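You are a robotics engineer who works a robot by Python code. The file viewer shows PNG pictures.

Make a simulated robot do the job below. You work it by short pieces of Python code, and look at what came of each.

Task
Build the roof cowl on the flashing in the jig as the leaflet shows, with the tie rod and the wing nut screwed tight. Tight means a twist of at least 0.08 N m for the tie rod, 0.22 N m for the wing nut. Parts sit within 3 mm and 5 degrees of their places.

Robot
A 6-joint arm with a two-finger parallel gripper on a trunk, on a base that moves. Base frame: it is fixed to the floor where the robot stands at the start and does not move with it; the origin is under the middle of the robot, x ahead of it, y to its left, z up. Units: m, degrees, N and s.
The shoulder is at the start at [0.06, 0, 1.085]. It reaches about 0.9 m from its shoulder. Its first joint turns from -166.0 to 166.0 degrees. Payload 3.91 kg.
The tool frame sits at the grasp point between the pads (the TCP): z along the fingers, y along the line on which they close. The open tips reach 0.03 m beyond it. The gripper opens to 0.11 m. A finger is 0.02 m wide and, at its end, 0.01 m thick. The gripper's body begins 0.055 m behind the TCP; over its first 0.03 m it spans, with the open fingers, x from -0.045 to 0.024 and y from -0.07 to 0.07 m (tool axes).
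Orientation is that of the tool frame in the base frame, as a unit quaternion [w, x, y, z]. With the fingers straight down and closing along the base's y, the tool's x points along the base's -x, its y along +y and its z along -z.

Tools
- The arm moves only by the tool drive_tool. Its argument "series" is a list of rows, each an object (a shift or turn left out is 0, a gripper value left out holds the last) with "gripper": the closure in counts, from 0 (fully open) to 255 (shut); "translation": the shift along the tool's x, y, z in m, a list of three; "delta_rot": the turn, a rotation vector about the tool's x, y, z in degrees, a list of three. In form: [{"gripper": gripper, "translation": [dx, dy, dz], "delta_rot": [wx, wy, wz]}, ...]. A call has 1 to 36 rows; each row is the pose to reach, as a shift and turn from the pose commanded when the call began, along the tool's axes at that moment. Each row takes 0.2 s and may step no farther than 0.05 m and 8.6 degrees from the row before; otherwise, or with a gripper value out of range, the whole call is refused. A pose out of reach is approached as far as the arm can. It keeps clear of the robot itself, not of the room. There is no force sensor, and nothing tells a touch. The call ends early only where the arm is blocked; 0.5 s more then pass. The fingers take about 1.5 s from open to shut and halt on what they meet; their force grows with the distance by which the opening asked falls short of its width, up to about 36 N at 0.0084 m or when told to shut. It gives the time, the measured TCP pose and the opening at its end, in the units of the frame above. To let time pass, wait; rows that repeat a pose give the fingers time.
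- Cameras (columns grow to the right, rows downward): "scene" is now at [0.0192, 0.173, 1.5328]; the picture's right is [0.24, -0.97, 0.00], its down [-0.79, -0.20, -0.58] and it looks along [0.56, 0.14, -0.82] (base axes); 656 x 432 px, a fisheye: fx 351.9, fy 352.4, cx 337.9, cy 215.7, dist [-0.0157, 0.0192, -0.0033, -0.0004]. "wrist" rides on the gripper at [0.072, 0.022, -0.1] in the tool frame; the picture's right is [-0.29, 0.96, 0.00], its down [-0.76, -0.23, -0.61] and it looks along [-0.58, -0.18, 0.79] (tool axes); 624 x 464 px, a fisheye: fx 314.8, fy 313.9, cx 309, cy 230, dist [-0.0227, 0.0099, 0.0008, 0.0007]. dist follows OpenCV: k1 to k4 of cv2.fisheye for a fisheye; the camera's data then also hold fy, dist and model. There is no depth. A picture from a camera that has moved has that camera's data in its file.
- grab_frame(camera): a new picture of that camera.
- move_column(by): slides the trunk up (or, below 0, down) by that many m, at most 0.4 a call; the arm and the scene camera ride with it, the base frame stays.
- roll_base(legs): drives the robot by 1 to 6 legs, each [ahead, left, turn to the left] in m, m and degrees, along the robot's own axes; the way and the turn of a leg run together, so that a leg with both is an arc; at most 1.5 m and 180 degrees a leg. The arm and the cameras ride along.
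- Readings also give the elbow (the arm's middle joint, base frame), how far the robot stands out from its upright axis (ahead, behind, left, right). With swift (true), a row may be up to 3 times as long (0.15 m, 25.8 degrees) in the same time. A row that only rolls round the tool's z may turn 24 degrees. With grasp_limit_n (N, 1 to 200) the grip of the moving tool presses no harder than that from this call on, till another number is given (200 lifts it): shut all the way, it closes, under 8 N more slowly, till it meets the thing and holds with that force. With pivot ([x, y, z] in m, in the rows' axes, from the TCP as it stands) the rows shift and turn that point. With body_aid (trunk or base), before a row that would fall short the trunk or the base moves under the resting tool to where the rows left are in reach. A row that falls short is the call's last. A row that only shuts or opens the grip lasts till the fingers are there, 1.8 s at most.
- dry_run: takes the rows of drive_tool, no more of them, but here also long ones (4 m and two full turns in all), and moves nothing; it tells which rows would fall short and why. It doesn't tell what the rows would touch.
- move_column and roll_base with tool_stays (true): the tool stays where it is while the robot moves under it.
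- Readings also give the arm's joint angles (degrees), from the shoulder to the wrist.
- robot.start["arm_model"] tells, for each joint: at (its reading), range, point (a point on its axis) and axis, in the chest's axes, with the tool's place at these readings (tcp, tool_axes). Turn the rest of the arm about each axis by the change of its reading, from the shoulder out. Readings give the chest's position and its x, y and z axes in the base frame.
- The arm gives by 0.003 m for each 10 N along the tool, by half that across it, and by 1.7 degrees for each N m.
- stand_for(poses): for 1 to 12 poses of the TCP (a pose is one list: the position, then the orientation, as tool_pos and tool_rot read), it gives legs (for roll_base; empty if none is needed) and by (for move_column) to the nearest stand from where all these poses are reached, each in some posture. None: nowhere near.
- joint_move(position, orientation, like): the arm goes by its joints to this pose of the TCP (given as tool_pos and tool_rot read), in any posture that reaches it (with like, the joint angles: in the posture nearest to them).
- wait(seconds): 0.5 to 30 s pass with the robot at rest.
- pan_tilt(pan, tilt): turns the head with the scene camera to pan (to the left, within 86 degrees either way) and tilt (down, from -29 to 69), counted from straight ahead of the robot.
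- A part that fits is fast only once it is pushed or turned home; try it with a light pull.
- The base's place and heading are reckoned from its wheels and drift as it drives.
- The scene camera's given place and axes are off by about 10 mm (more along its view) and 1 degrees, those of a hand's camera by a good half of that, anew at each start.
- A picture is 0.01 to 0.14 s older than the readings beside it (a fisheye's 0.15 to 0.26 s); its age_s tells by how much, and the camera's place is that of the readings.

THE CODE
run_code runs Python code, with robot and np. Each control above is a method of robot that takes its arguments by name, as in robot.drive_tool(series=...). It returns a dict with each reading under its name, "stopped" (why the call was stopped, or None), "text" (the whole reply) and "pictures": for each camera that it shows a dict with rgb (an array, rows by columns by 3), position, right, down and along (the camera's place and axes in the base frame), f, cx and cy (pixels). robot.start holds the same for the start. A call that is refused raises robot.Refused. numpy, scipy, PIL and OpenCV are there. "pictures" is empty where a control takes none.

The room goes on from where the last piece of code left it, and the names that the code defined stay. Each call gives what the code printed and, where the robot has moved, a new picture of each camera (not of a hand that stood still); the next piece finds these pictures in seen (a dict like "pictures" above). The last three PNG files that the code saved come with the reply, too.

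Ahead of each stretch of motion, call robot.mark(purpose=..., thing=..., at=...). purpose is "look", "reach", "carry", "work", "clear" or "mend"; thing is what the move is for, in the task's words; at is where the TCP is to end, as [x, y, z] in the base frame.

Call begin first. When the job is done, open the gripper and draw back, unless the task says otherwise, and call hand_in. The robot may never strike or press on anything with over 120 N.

Request:
begin()

```text
The code runs in /workdir/runs/start0.
t: 0.0
tool_pos: [0.3977, -0.0051, 1.0848]
tool_rot: [0.0, -0.001, 1.0, 0.0]
grip_width: 0.11
joint angles: [0.9, 11.0, 0.0, 102.1, 0.0, 66.9, -0.9]
elbow: [0.1008, -0.0024, 1.4468]
trunk travel left (down, up): [-0.525, 0.065]
robot x, y, heading: [-0.0026, -0.0025, -0.2]
stands out: [0.443, 0.296, 0.296, 0.296]
chest position: [-0.0, 0.0012, 1.0849]
chest axes: [[1.0, 0.0, -0.0003], [0.0, 1.0, -0.0004], [0.0003, 0.0004, 1.0]]
head pan, tilt: [13.9, 54.7]
at 0 s; pictures: scene, wrist
```

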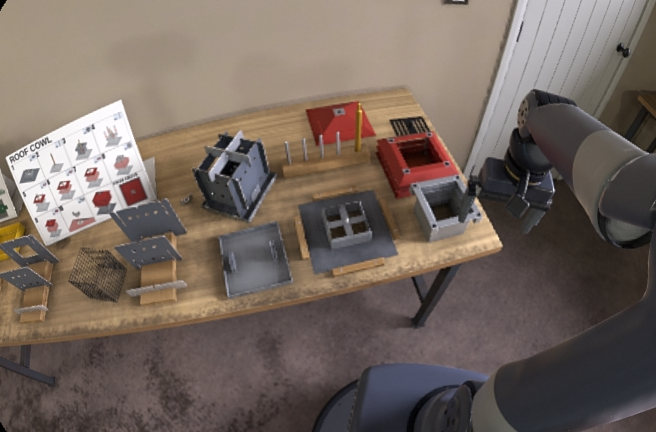

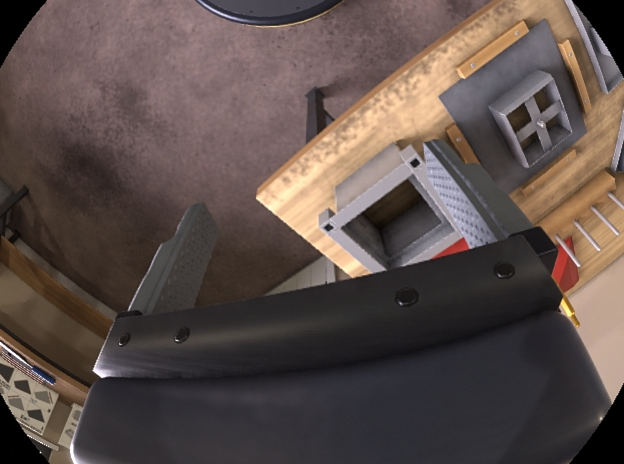

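```python
from PIL import Image
import cv2, json
print(robot.start.keys())
print(robot.start['text'])
print(robot.start['arm_model'])
p=robot.start['pictures']['scene']
print({k:v for k,v in p.items() if k!='rgb'})
p=robot.start['pictures']['wrist']
print({k:v for k,v in p.items() if k!='rgb'})
im=Image.fromarray(robot.start['pictures']['scene']['rgb'])
im.crop((0,80,200,270)).resize((1200,1140),Image.LANCZOS).save('a.png')
im.crop((170,80,510,320)).resize((1700,1200),Image.LANCZOS).save('b.png')
im.crop((0,180,220,340)).resize((1320,960),Image.LANCZOS).save('c.png')
```

```text
dict_keys(['stopped', 'text', 't', 'tool_pos', 'tool_rot', 'grip_width', 'joint angles', 'elbow', 'trunk travel left (down, up)', 'robot x, y, heading', 'stands out', 'chest position', 'chest axes', 'head pan, tilt', 'pictures', 'arm_model'])
t: 0.0
tool_pos: [0.3977, -0.0051, 1.0848]
tool_rot: [0.0, -0.001, 1.0, 0.0]
grip_width: 0.11
joint angles: [0.9, 11.0, 0.0, 102.1, 0.0, 66.9, -0.9]
elbow: [0.1008, -0.0024, 1.4468]
trunk travel left (down, up): [-0.525, 0.065]
robot x, y, heading: [-0.0026, -0.0025, -0.2]
stands out: [0.443, 0.296, 0.296, 0.296]
chest position: [-0.0, 0.0012, 1.0849]
chest axes: [[1.0, 0.0, -0.0003], [0.0, 1.0, -0.0004], [0.0003, 0.0004, 1.0]]
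head pan, tilt: [13.9, 54.7]
{'at': [0.86, 11.01, 0.0, 102.06, 0.0, 66.94, -0.87], 'range': [[-164.0, 164.0], [-84.0, 118.0], [0.0, 0.0], [2.0, 152.0], [-164.0, 164.0], [-115.0, 115.0], [-172.0, 172.0]], 'point': [[0.0597, -0.0004, -0.1654], [0.0597, -0.0005, 0.0002], [0.0805, -0.0008, 0.1074], [0.0996, -0.0013, 0.3632], [0.1868, -0.0025, 0.2935], [0.397, -0.0057, 0.2041], [0.397, -0.0056, 0.1341]], 'axis': [[0.0003, 0.0004, -1.0], [0.0151, 0.9999, 0.0005], [0.0, 0.0, 0.0], [0.0151, 0.9999, 0.0005], [0.9201, -0.0137, -0.3916], [0.0151, 0.9999, 0.0004], [0.0002, 0.0004, -1.0]], 'slides': [False, False, False, False, False, False, False], 'tcp': [0.397, -0.0056, -0.0009], 'tool_axes': [[-1.0, 0.0, -0.0002], [0.0, 1.0, 0.0004], [0.0002, 0.0004, -1.0]]}
{'position': array([0.0192, 0.173 , 1.5328]), 'right': array([ 2.402e-01, -9.707e-01,  4.000e-04]), 'down': array([-0.7929, -0.1964, -0.5769]), 'along': array([ 0.5601,  0.1383, -0.8168]), 'f': 351.9, 'cx': 337.9, 'cy': 215.7, 'fy': 352.4, 'dist': array([-0.0157,  0.0192, -0.0033, -0.0004]), 'model': 'fisheye', 'age_s': 0.169}
{'position': array([0.3265, 0.0166, 1.1827]), 'right': array([ 0.2919,  0.9564, -0.0027]), 'down': array([ 0.7603, -0.2304,  0.6074]), 'along': array([ 0.5803, -0.1794, -0.7945]), 'f': 314.8, 'cx': 309.0, 'cy': 230.0, 'fy': 313.9, 'dist': array([-0.0227,  0.0099,  0.0008,  0.0007]), 'model': 'fisheye', 'age_s': 0.245}
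at 0 s; pictures: a.png, b.png, c.png
```

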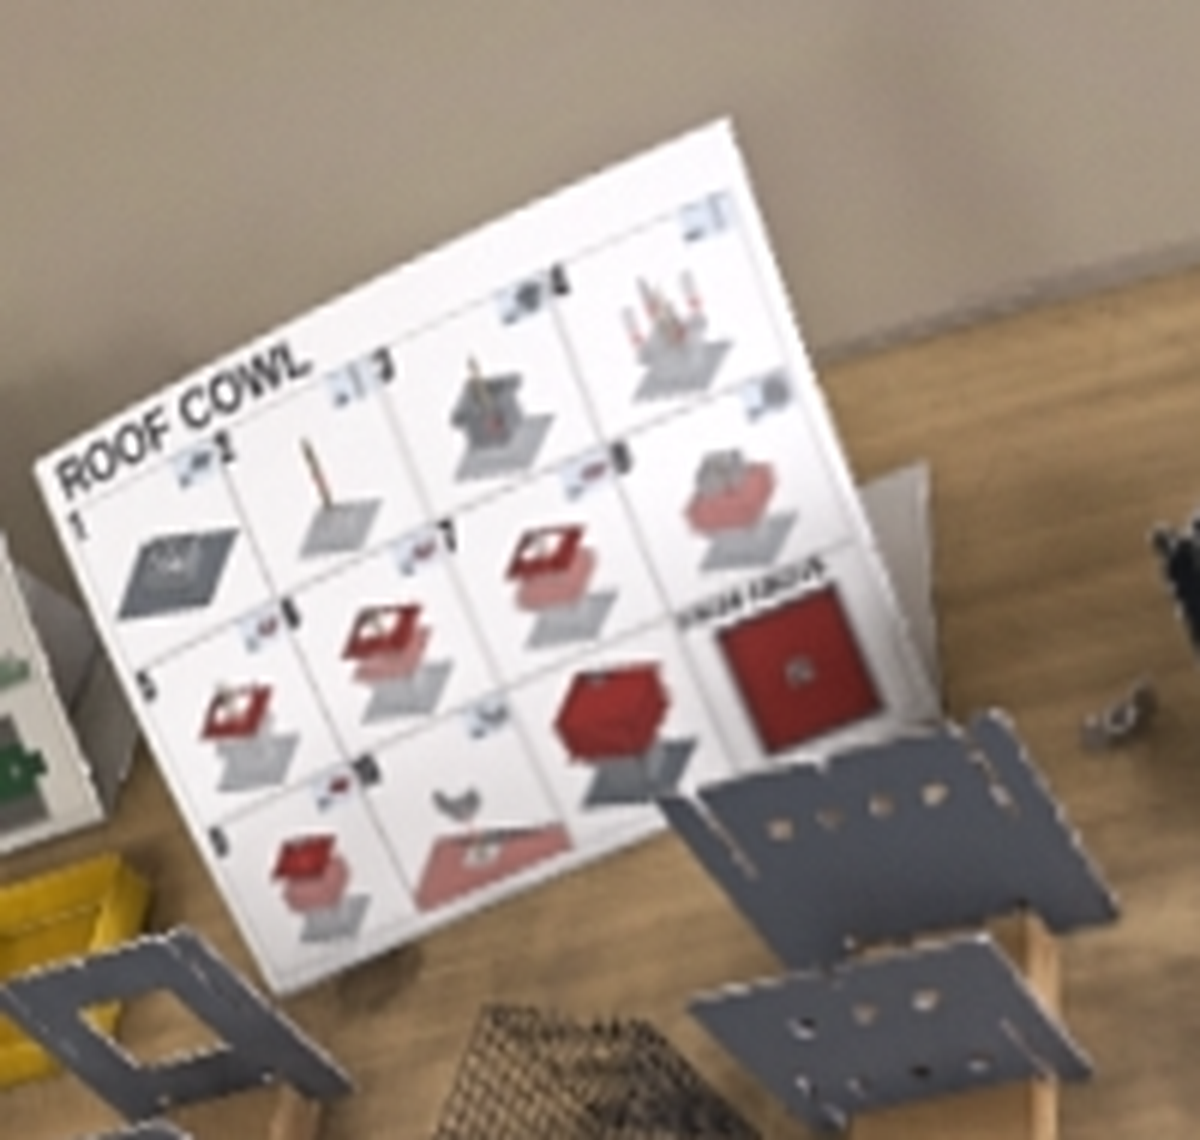

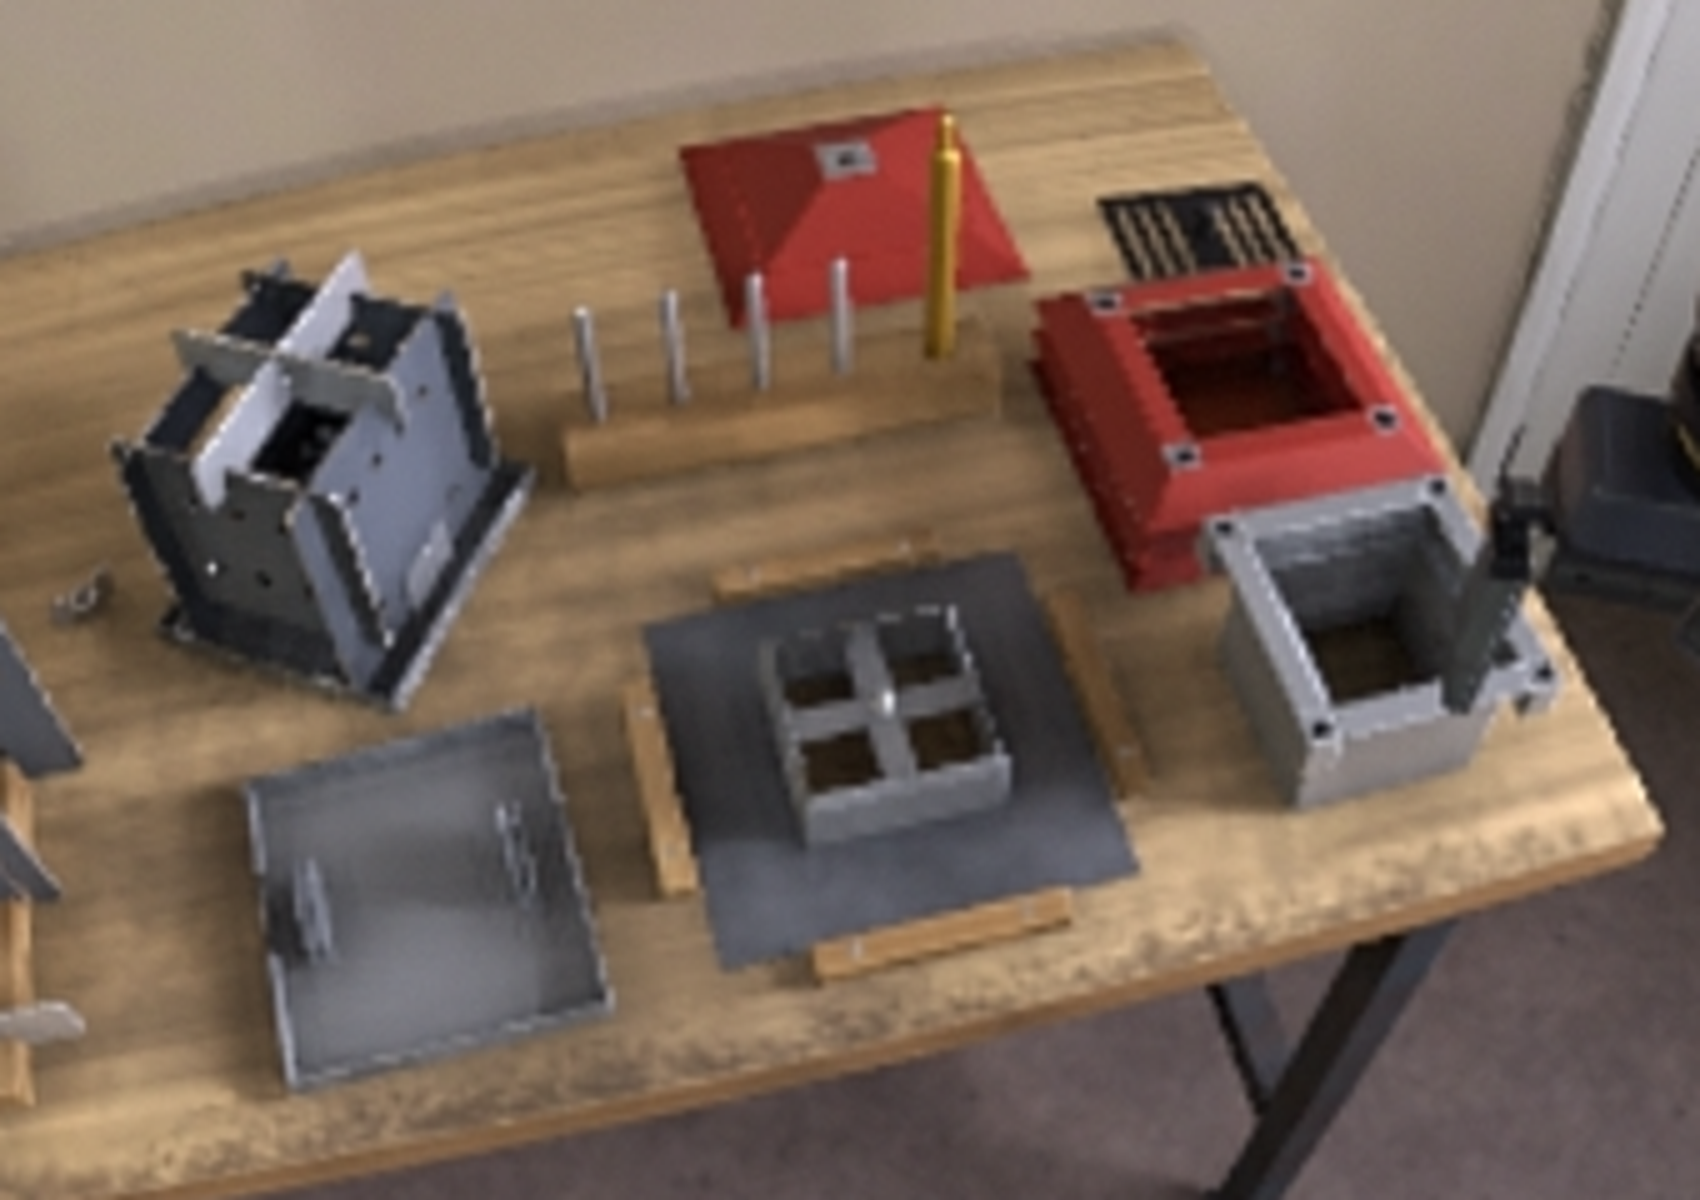

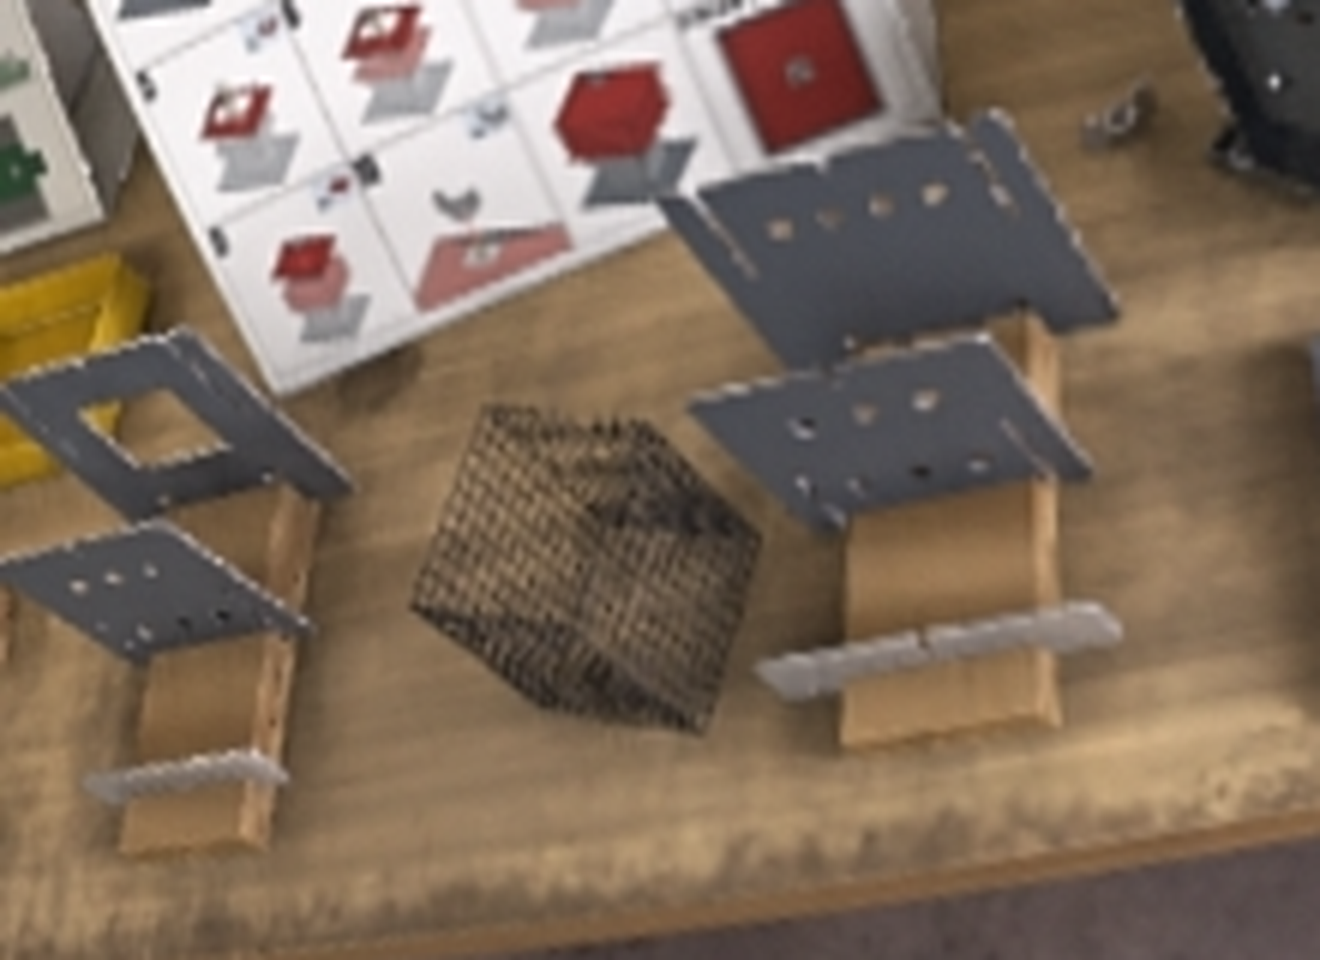

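```python
from scipy.spatial.transform import Rotation as Rot
from scipy.optimize import least_squares
def cam_R(p): return np.array([p['right'],p['down'],p['along']]).T
def ray(p,u,v):
    x=(u-p['cx'])/p['f']; y=(v-p['cy'])/p['fy']
    td=np.hypot(x,y); k=p['dist']; t=td
    for _ in range(20):
        f=t*(1+k[0]*t**2+k[1]*t**4+k[2]*t**6+k[3]*t**8)-td
        df=1+3*k[0]*t**2+5*k[1]*t**4+7*k[2]*t**6+9*k[3]*t**8
        t-=f/df
    d=np.array([np.sin(t)*x/max(td,1e-9),np.sin(t)*y/max(td,1e-9),np.cos(t)])
    d=cam_R(p)@d
    return d/np.linalg.norm(d)
def proj(p,X):
    X=np.atleast_2d(np.array(X,float))
    c=(X-np.array(p['position']))@np.linalg.inv(cam_R(p)).T
    r=np.hypot(c[:,0],c[:,1]); t=np.arctan2(r,c[:,2]); k=p['dist']
    td=t*(1+k[0]*t**2+k[1]*t**4+k[2]*t**6+k[3]*t**8)
    r=np.maximum(r,1e-12)
    return np.stack([p['cx']+p['f']*td*c[:,0]/r,p['cy']+p['fy']*td*c[:,1]/r],1)
def onz(p,u,v,z):
    d=ray(p,u,v); o=np.array(p['position']); return o+d*(z-o[2])/d[2]
def tri(obs):
    A=np.zeros((3,3));b=np.zeros(3)
    for p,u,v in obs:
        d=ray(p,u,v); M=np.eye(3)-np.outer(d,d); A+=M; b+=M@np.array(p['position'])
    X=np.linalg.solve(A,b)
    return X,[np.round(proj(p,X)[0]-[u,v],1) for p,u,v in obs]
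def zoom(p,box,s,name,grid=10,pts=None,gamma=1.0):
    from PIL import ImageDraw
    rgb=p['rgb'] if isinstance(p,dict) else p
    if gamma!=1.0: rgb=(255*(rgb/255.0)**gamma).astype(np.uint8)
    x0,y0,x1,y1=box
    im=Image.fromarray(rgb).crop(box).resize(((x1-x0)*s,(y1-y0)*s),Image.BICUBIC)
    d=ImageDraw.Draw(im)
    if grid:
        for x in range((x0//grid+1)*grid,x1,grid):
            X=(x-x0+0.5)*s; d.line([X,0,X,8],fill=(255,255,0)); d.text((X-8,10),str(x),fill=(255,255,0))
        for y in range((y0//grid+1)*grid,y1,grid):
            Y=(y-y0+0.5)*s; d.line([0,Y,8,Y],fill=(255,255,0)); d.text((10,Y-5),str(y),fill=(255,255,0))
    if pts is not None:
        for (u,v) in pts:
            X=(u-x0+0.5)*s;Y=(v-y0+0.5)*s
            d.ellipse([X-3,Y-3,X+3,Y+3],outline=(0,255,0))
    im.save(name)
S0=robot.start['pictures']['scene'];W0=robot.start['pictures']['wrist']
zoom(S0,(280,90,510,290),6,'a.png')
zoom(W0,(300,0,624,340),4,'b.png',grid=20)
```

```text
at 0 s; pictures: a.png, b.png
```

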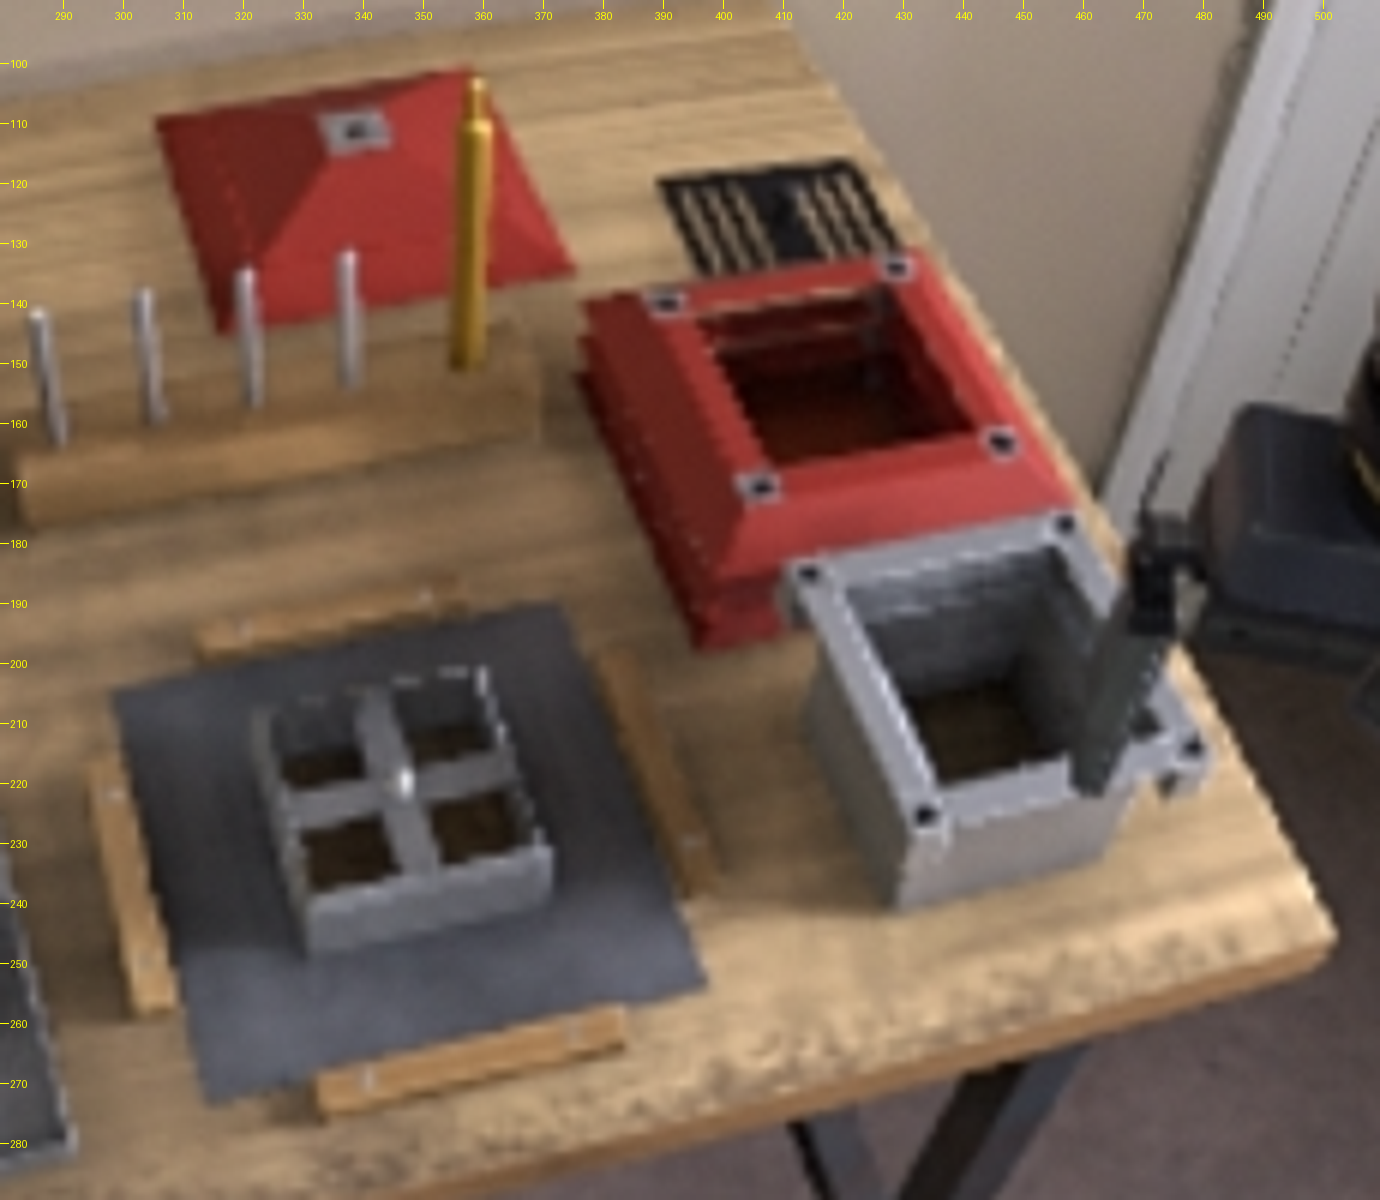

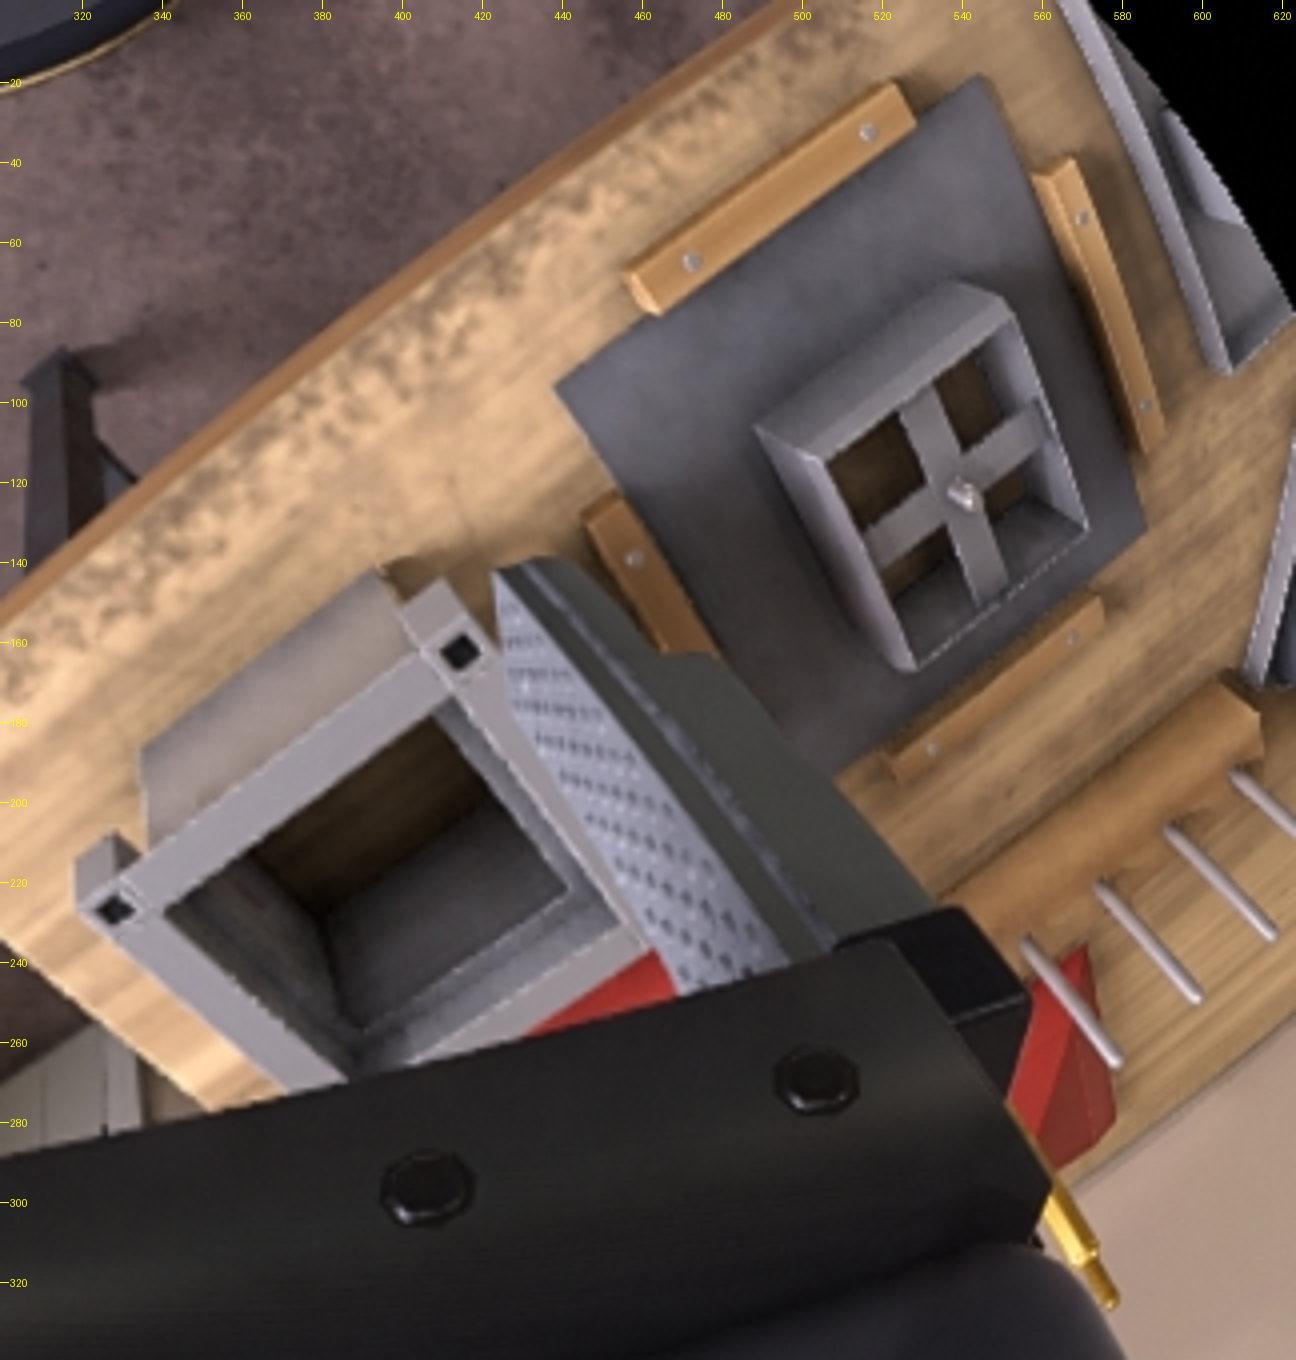

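```python
np.set_printoptions(precision=4,suppress=True,linewidth=160)
pairs={'fl_nr':((397,254),(437.8,95.8)),'fl_nl':((313.5,273.5),(545,18)),'fl_fl':((298,204.5),(586,131.5)),
'thr_nl':((433.7,225.3),(414.3,162.3)),'thr_nr':((478,214),(327.8,226.8)),'stud':((346.7,218.5),(540.5,124)),
'pin4':((337.5,131.5),(578.5,265)),'pin3':((320.5,134.5),(598.5,249)),'pin2':((303.5,138),(617.5,233)),'rodtop':((359,103),(577,325)),
'tablecorner':((502,245.5),(256.5,192)),'screwA':((375,261.5),(472.3,64.5)),'screwB':((340.7,269),(516.5,32.3)),'screwC':((303.5,249.5),(570,53.5)),'screwD':((298.5,221.5),(585.5,100.5)),'screwE':((320,194),(567.5,158.7)),'screwF':((350.5,189),(532.5,186.5)),'screwG':((394.7,229.7),(457.8,139))}
for k,(a,b) in pairs.items():
    print(k,*tri([(S0,*a),(W0,*b)]))
```

```text
fl_nr [0.4333 0.1364 0.831 ] [array([-0.6, -1.9]), array([-2.8, -2.8])]
fl_nl [0.346  0.3119 0.8248] [array([-0.8, -3.2]), array([-4. , -4.5])]
fl_fl [0.5213 0.4013 0.8244] [array([ 0.1, -2.3]), array([-1.4, -3.5])]
thr_nl [0.4625 0.0732 0.9276] [array([-0.2, -1.4]), array([-1.9, -2.8])]
thr_nr [ 0.4903 -0.0173  0.9585] [array([-0.1, -0.6]), array([-0.8, -1.1])]
stud [0.4775 0.2653 0.8671] [array([-0.1, -1.7]), array([-1.4, -2.8])]
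pin4 [0.6907 0.3389 0.9336] [array([ 0.4, -1. ]), array([ 0. , -1.8])]
pin3 [0.6705 0.3787 0.9327] [array([ 0.4, -1.1]), array([-0.1, -2. ])]
pin2 [0.6485 0.4174 0.933 ] [array([ 0.5, -1.4]), array([-0.2, -2.4])]
rodtop [0.7141 0.2904 1.0172] [array([ 0.5, -0.8]), array([ 0.3, -1.6])]
tablecorner [ 0.4771 -0.0988  0.8807] [array([-2.5, -1. ]), array([-5.8,  0.5])]
screwA [0.3987 0.1829 0.8395] [array([-0.7, -2.3]), array([-3.4, -3.5])]
screwB [0.3642 0.2534 0.8369] [array([-0.7, -2.5]), array([-3.4, -3.7])]
screwC [0.3944 0.3482 0.8335] [array([-0.4, -2.7]), array([-2.7, -4. ])]
screwD [0.4645 0.3812 0.836 ] [array([-0.1, -2.4]), array([-1.9, -3.7])]
screwE [0.5567 0.3523 0.8367] [array([ 0.2, -1.8]), array([-1. , -2.9])]
screwF [0.5883 0.2796 0.841 ] [array([ 0.3, -1.9]), array([-0.9, -3.1])]
screwG [0.4876 0.1515 0.846 ] [array([-0.2, -1.6]), array([-1.8, -2.7])]
at 0 s; pictures: none, as the robot has not moved
```

```python
def ortho(p,z,xr,yr,res,name=None,ang=0,org=(0,0)):
    # picture: up = +x', left = +y'
    xs=np.arange(xr[1],xr[0],-res); ys=np.arange(yr[1],yr[0],-res)
    Y,X=np.meshgrid(ys,xs)
    c,s=np.cos(np.radians(ang)),np.sin(np.radians(ang))
    P=np.stack([org[0]+c*X.ravel()-s*Y.ravel(),org[1]+s*X.ravel()+c*Y.ravel(),np.full(X.size,z)],1)
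    uv=proj(p,P).astype(np.float32)
    im=cv2.remap(p['rgb'],uv[:,0].reshape(X.shape),uv[:,1].reshape(X.shape),cv2.INTER_CUBIC)
    if name:
        from PIL import ImageDraw
        I=Image.fromarray(im); d=ImageDraw.Draw(I)
        st=0.1 if (xr[1]-xr[0])>0.4 else (0.02 if (xr[1]-xr[0])>0.1 else 0.01)
        for x in np.arange(np.ceil(xr[0]/st)*st,xr[1],st):
            r=(xr[1]-x)/res; d.line([0,r,12,r],fill=(255,255,0)); d.text((14,r-5),'%.2f'%x,fill=(255,255,0))
        for y in np.arange(np.ceil(yr[0]/st)*st,yr[1],st):
            r=(yr[1]-y)/res; d.line([r,0,r,12],fill=(255,255,0)); d.text((r-10,14),'%.2f'%y,fill=(255,255,0))
        I.save(name)
    return im
ortho(S0,0.83,(0.2,1.2),(-0.5,1.2),0.001,'a.png',ang=26.5)
for n,uv in dict(nut=(187,200),meshc=(105,285),leaf_bl=(46.5,245),corner=(502,245.5),cap=(340,125),louv=(410,180)).items(): print(n,onz(S0,*uv,0.83))
```

```text
nut [0.4534 0.7008 0.83  ]
meshc [0.153 0.81  0.83 ]
leaf_bl [0.1859 1.1165 0.83  ]
corner [ 0.5113 -0.127   0.83  ]
cap [0.8337 0.3676 0.83  ]
louv [0.6615 0.1321 0.83  ]
at 0 s; pictures: a.png
```

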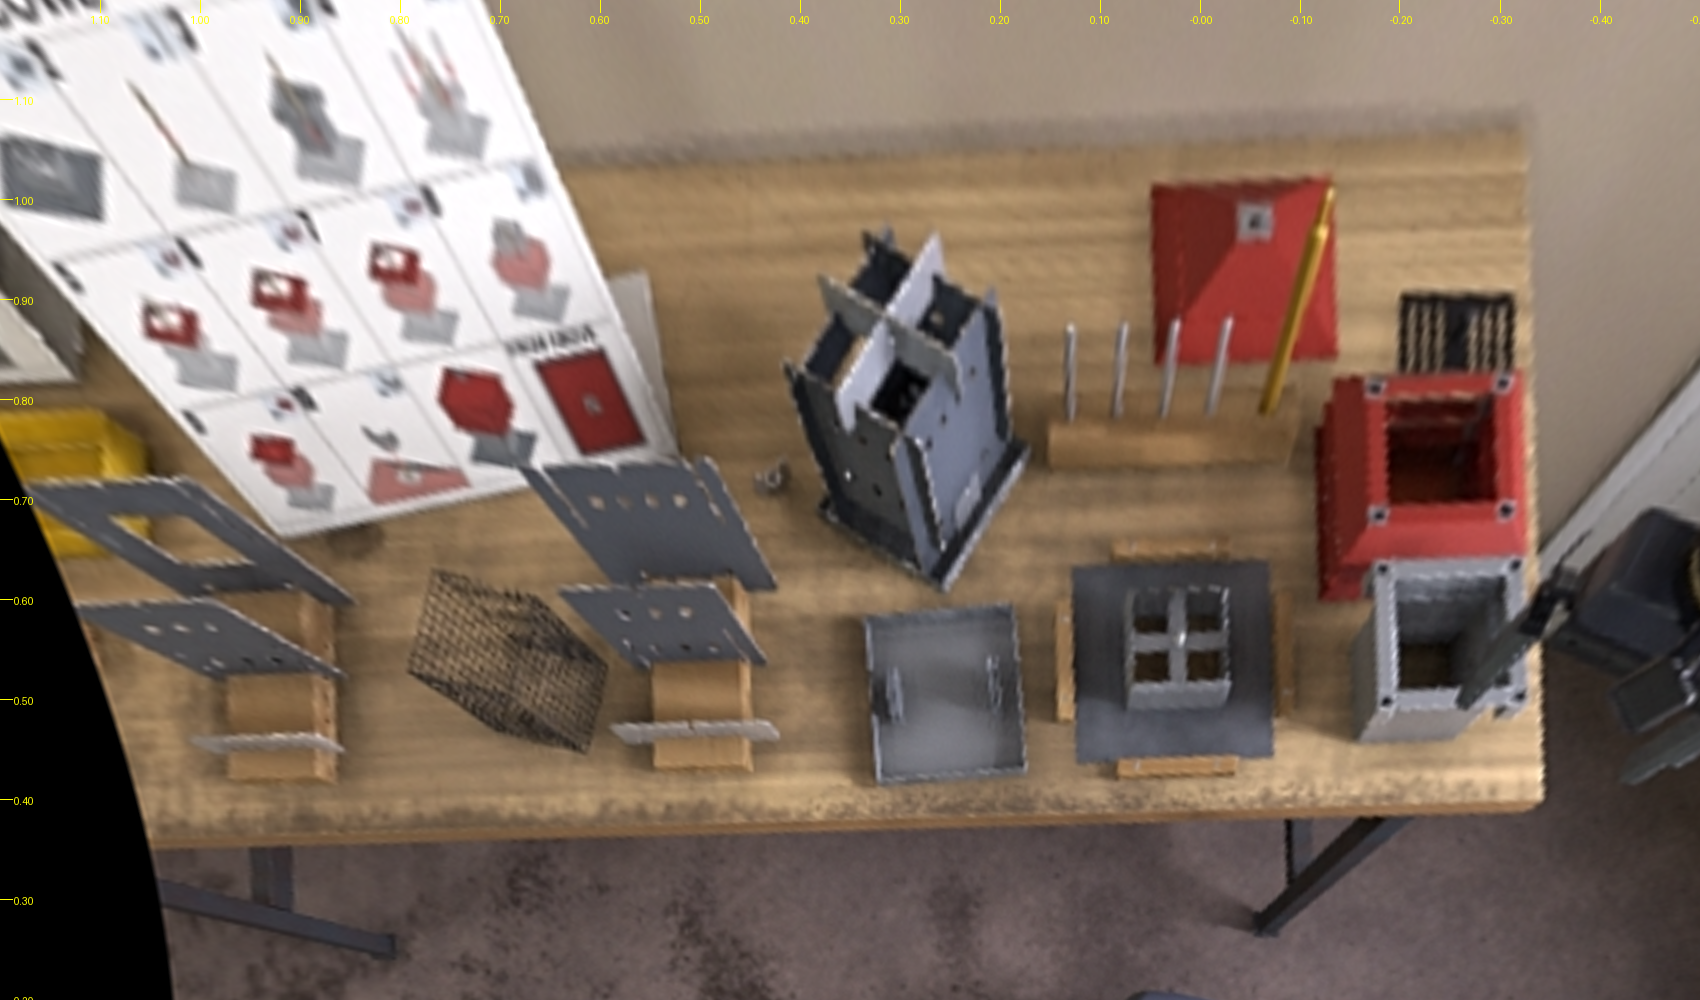

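```python
for uv in [(372,366),(430,368),(487,377),(360,385),(350,432)]:
    print(uv,onz(S0,*uv,0.92),onz(S0,*uv,0.88))
robot.mark(purpose='look',thing='leaflet',at=[0.3977,-0.0051,1.0848])
r=robot.pan_tilt(pan=62,tilt=40)
print(r['text'])
S1=r['pictures']['scene'] if 'scene' in r['pictures'] else robot.grab_frame(camera='scene')['pictures']['scene']
```

```text
(372, 366) [0.1454 0.1433 0.92  ] [0.1537 0.1414 0.88  ]
(430, 368) [0.1612 0.0415 0.92  ] [0.1705 0.0329 0.88  ]
(487, 377) [ 0.1597 -0.0685  0.92  ] [ 0.1689 -0.0843  0.88  ]
(360, 385) [0.1076 0.156  0.92  ] [0.1134 0.1549 0.88  ]
(350, 432) [0.0233 0.1534 0.92  ] [0.0236 0.1521 0.88  ]
t: 1.6
tool_pos: [0.3977, -0.0051, 1.0848]
tool_rot: [0.0, -0.001, 1.0, 0.0]
grip_width: 0.11
joint angles: [0.9, 11.0, 0.0, 102.1, 0.0, 66.9, -0.9]
elbow: [0.1008, -0.0024, 1.4468]
trunk travel left (down, up): [-0.525, 0.065]
robot x, y, heading: [-0.0026, -0.0025, -0.2]
stands out: [0.443, 0.296, 0.296, 0.296]
chest position: [-0.0, 0.0012, 1.0849]
chest axes: [[1.0, 0.0, -0.0003], [0.0, 1.0, -0.0005], [0.0003, 0.0005, 1.0]]
head pan, tilt: [61.9, 39.9]
at 2 s; pictures: scene, wrist
```

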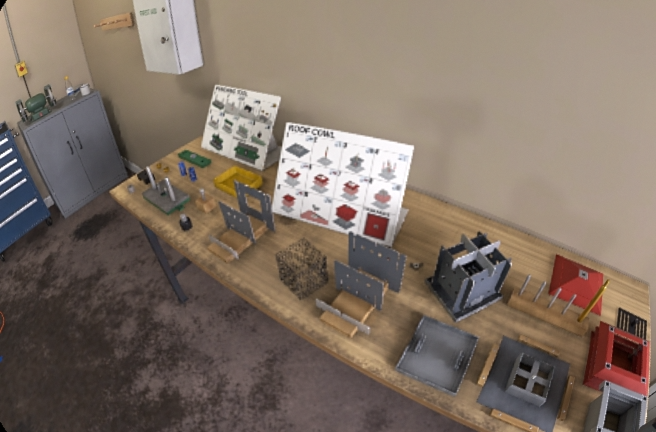

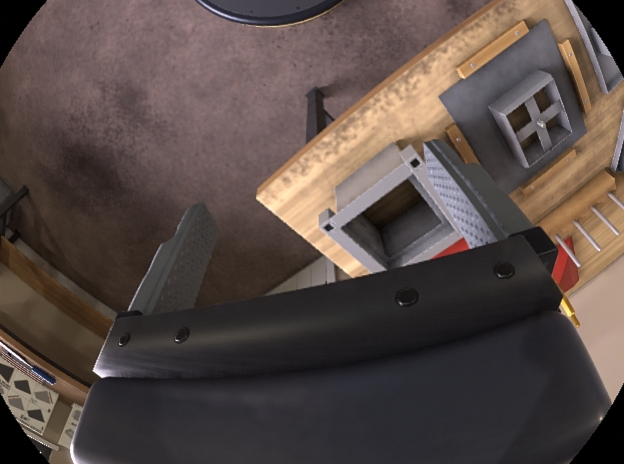

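```python
print({k:v for k,v in S1.items() if k!='rgb'})
fr=[S1['rgb'].astype(float)]+[robot.grab_frame(camera='scene')['pictures']['scene']['rgb'].astype(float) for i in range(7)]
print(np.std(np.array(fr),0).mean())
S1a=dict(S1); S1a['rgb']=np.mean(fr,0).round().astype(np.uint8)
zoom(S1a,(265,115,425,255),9,'a.png',grid=0)
zoom(S1a,(100,75,300,270),7,'b.png',grid=0)
zoom(S1a,(265,220,445,345),8,'c.png',grid=10)
```

```text
{'position': array([-0.014 ,  0.2388,  1.5559]), 'right': array([ 0.8821, -0.471 , -0.0001]), 'down': array([-0.3024, -0.5663, -0.7667]), 'along': array([ 0.3611,  0.6763, -0.642 ]), 'f': 351.9, 'cx': 337.9, 'cy': 215.7, 'fy': 352.4, 'dist': array([-0.0157,  0.0192, -0.0033, -0.0004]), 'model': 'fisheye', 'age_s': 0.158}
0.7377013865247934
at 2 s; pictures: a.png, b.png, c.png
```

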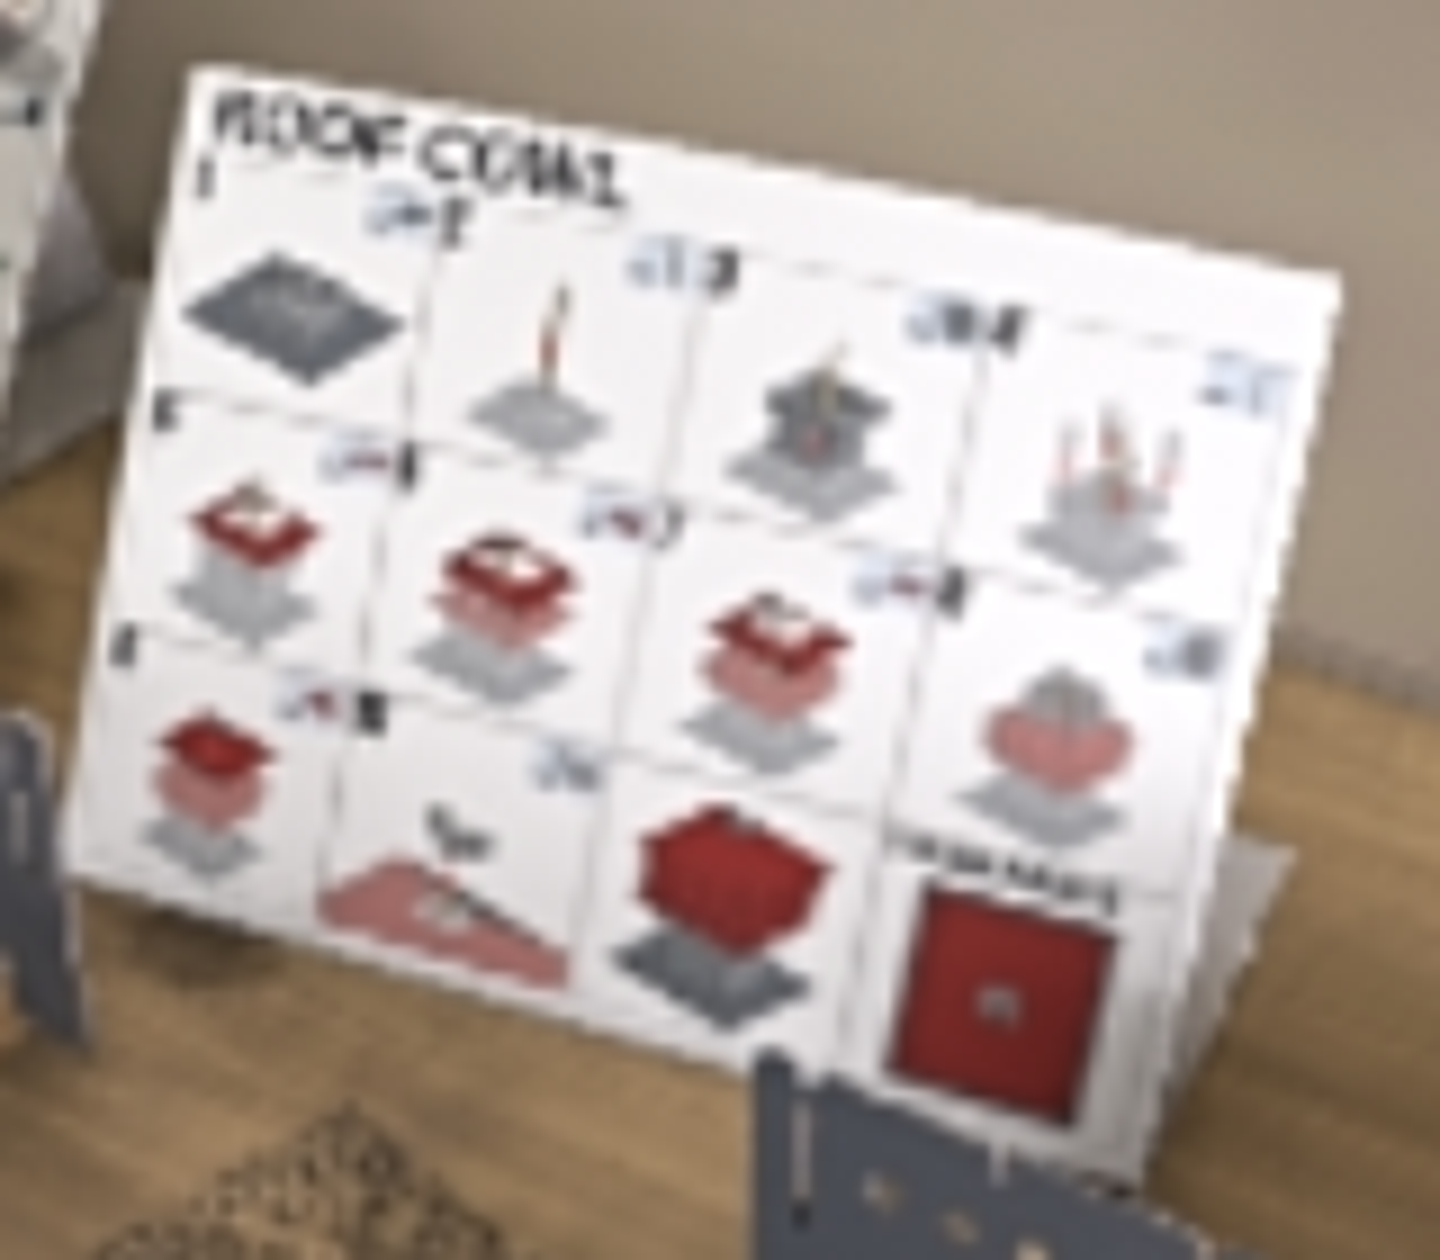

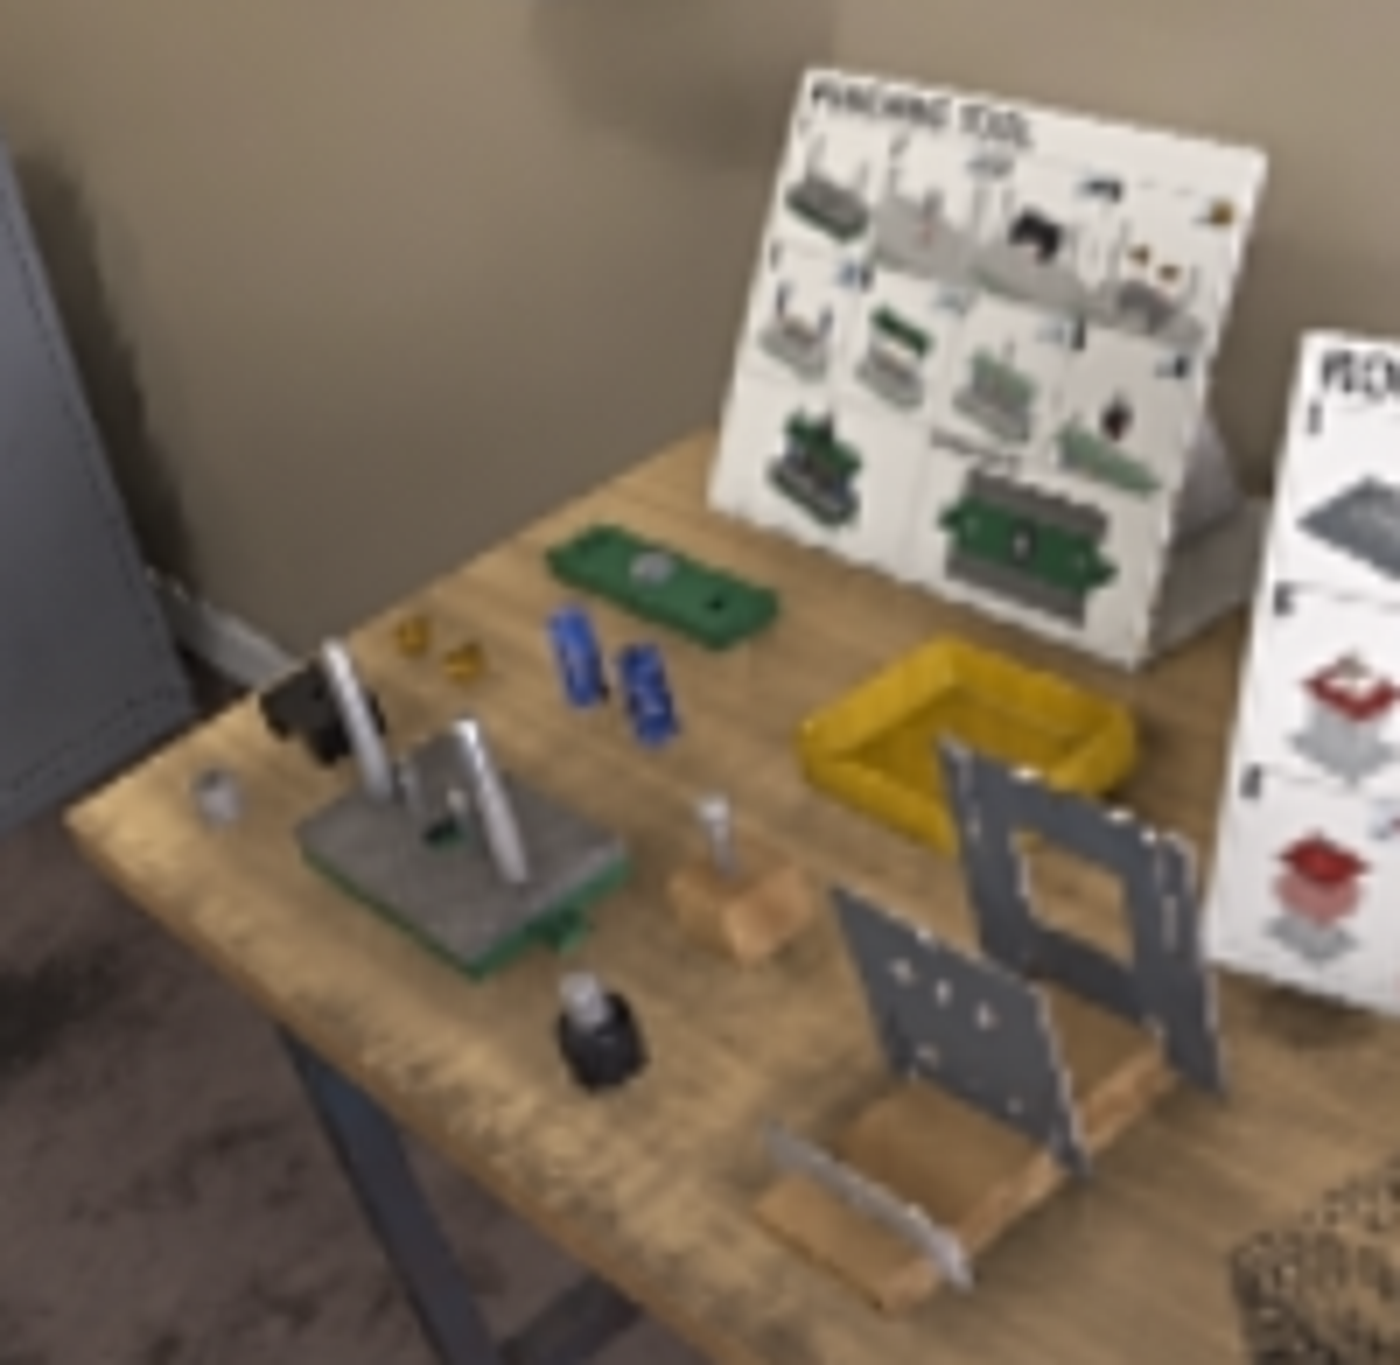

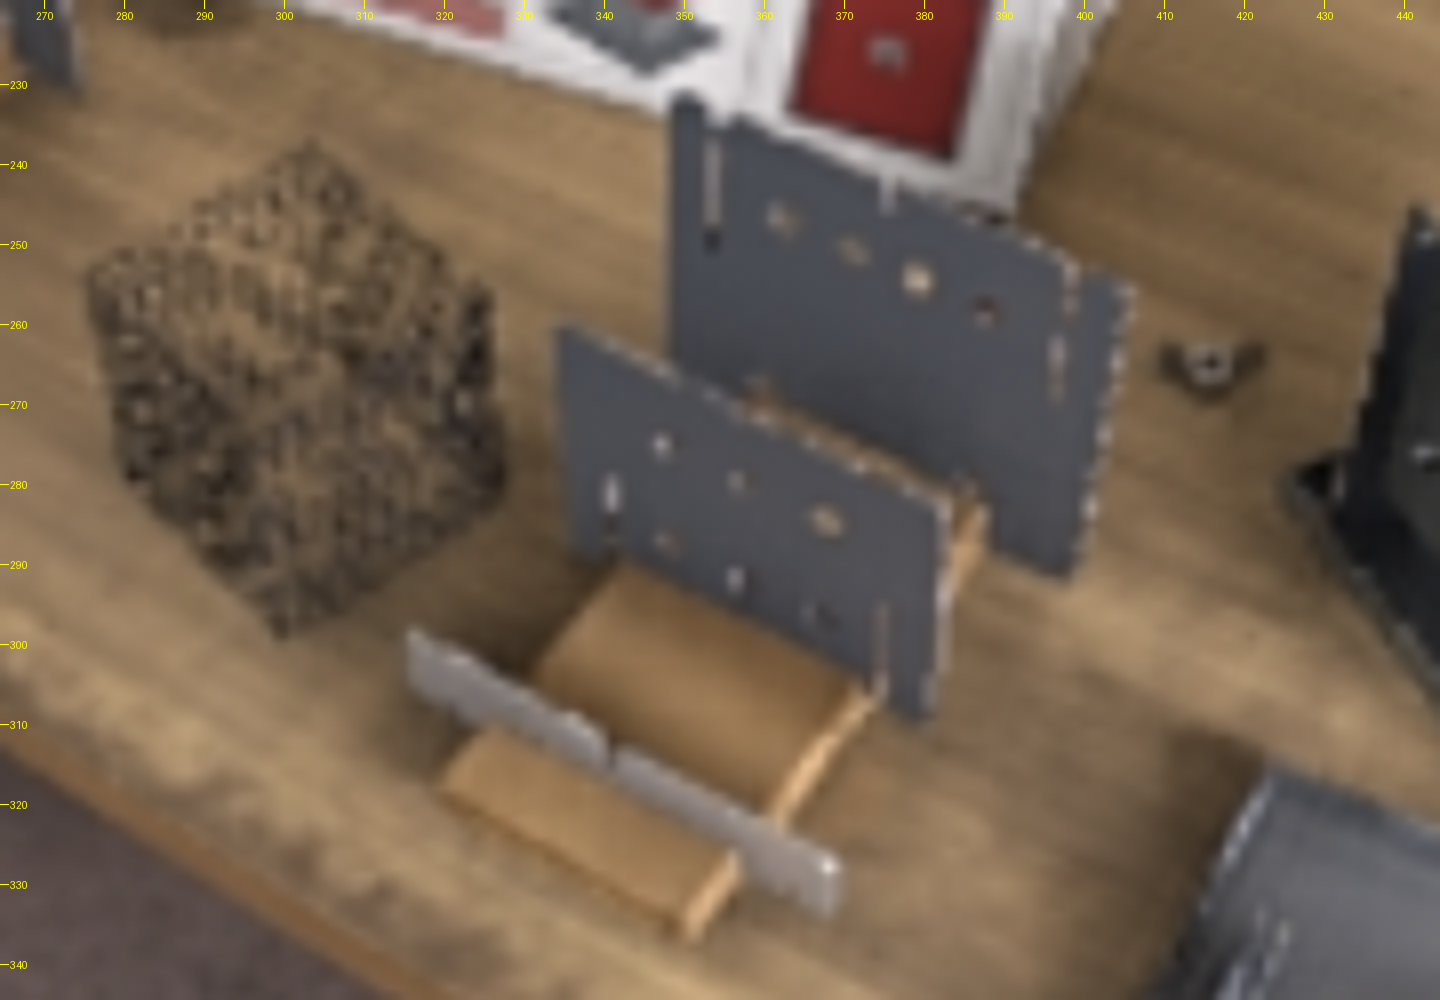

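```python
def toT(P,ang=28):
    c,s=np.cos(np.radians(ang)),np.sin(np.radians(ang)); P=np.array(P)
    return np.array([c*P[0]+s*P[1],-s*P[0]+c*P[1],P[2]])
print('foot',toT(onz(S0,415,325,0.0)),toT(onz(W0,315,88,0.0)), toT(onz(S0,412,278,0.0)), toT(onz(S0,54,385,0.0)))
for uv in [(502,245.5),(400,270),(300,294),(200,313),(100,329)]: print('edge',toT(onz(S0,*uv,0.83)))
for uv in [(256.5,192),(300,149),(400,65),(497,0)]: print('edgeW',toT(onz(W0,*uv,0.83)))
zoom(S0,(200,230,520,432),4,'a.png',grid=20,gamma=0.6)
zoom(W0,(150,0,520,230),4,'b.png',grid=20,gamma=0.6)
def quat_down(yaw):
    # fingers down; yaw = direction (deg) of the tool's -x in the base frame
    R=Rot.from_euler('z',yaw,degrees=True)*Rot.from_quat([0,1,0,0])
    q=R.as_quat(); return [q[3],q[0],q[1],q[2]]
def fromT(P,ang=28):
    return toT(P,-ang)
ps=[list(fromT(p))+quat_down(28) for p in [(0.535,0.01,1.0),(0.52,-0.225,0.92),(0.66,-0.22,0.88),(0.73,0.41,0.86),(0.525,0.645,0.92),(0.92,-0.075,0.9)]]
print(robot.stand_for(poses=[[float(x) for x in p] for p in ps])['text'])
```

```text
foot [ 0.4709 -0.3133  0.    ] [ 0.4778 -0.2931  0.    ] [ 0.7018 -0.3794  0.    ] [0.4631 1.5743 0.    ]
edge [ 0.3919 -0.3522  0.83  ]
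edge [ 0.4011 -0.0763  0.83  ]
edge [0.3995 0.1519 0.83  ]
edge [0.4001 0.3796 0.83  ]
edge [0.3979 0.6509 0.83  ]
edgeW [ 0.3932 -0.3342  0.83  ]
edgeW [ 0.3916 -0.2507  0.83  ]
edgeW [ 0.3939 -0.0952  0.83  ]
edgeW [0.4026 0.0584 0.83  ]
legs: [[0.225, 0.375, 0.0], [0.0, 0.0, 15.0]]
by: -0.2
at 2 s; pictures: scene, wrist, a.png, b.png
```

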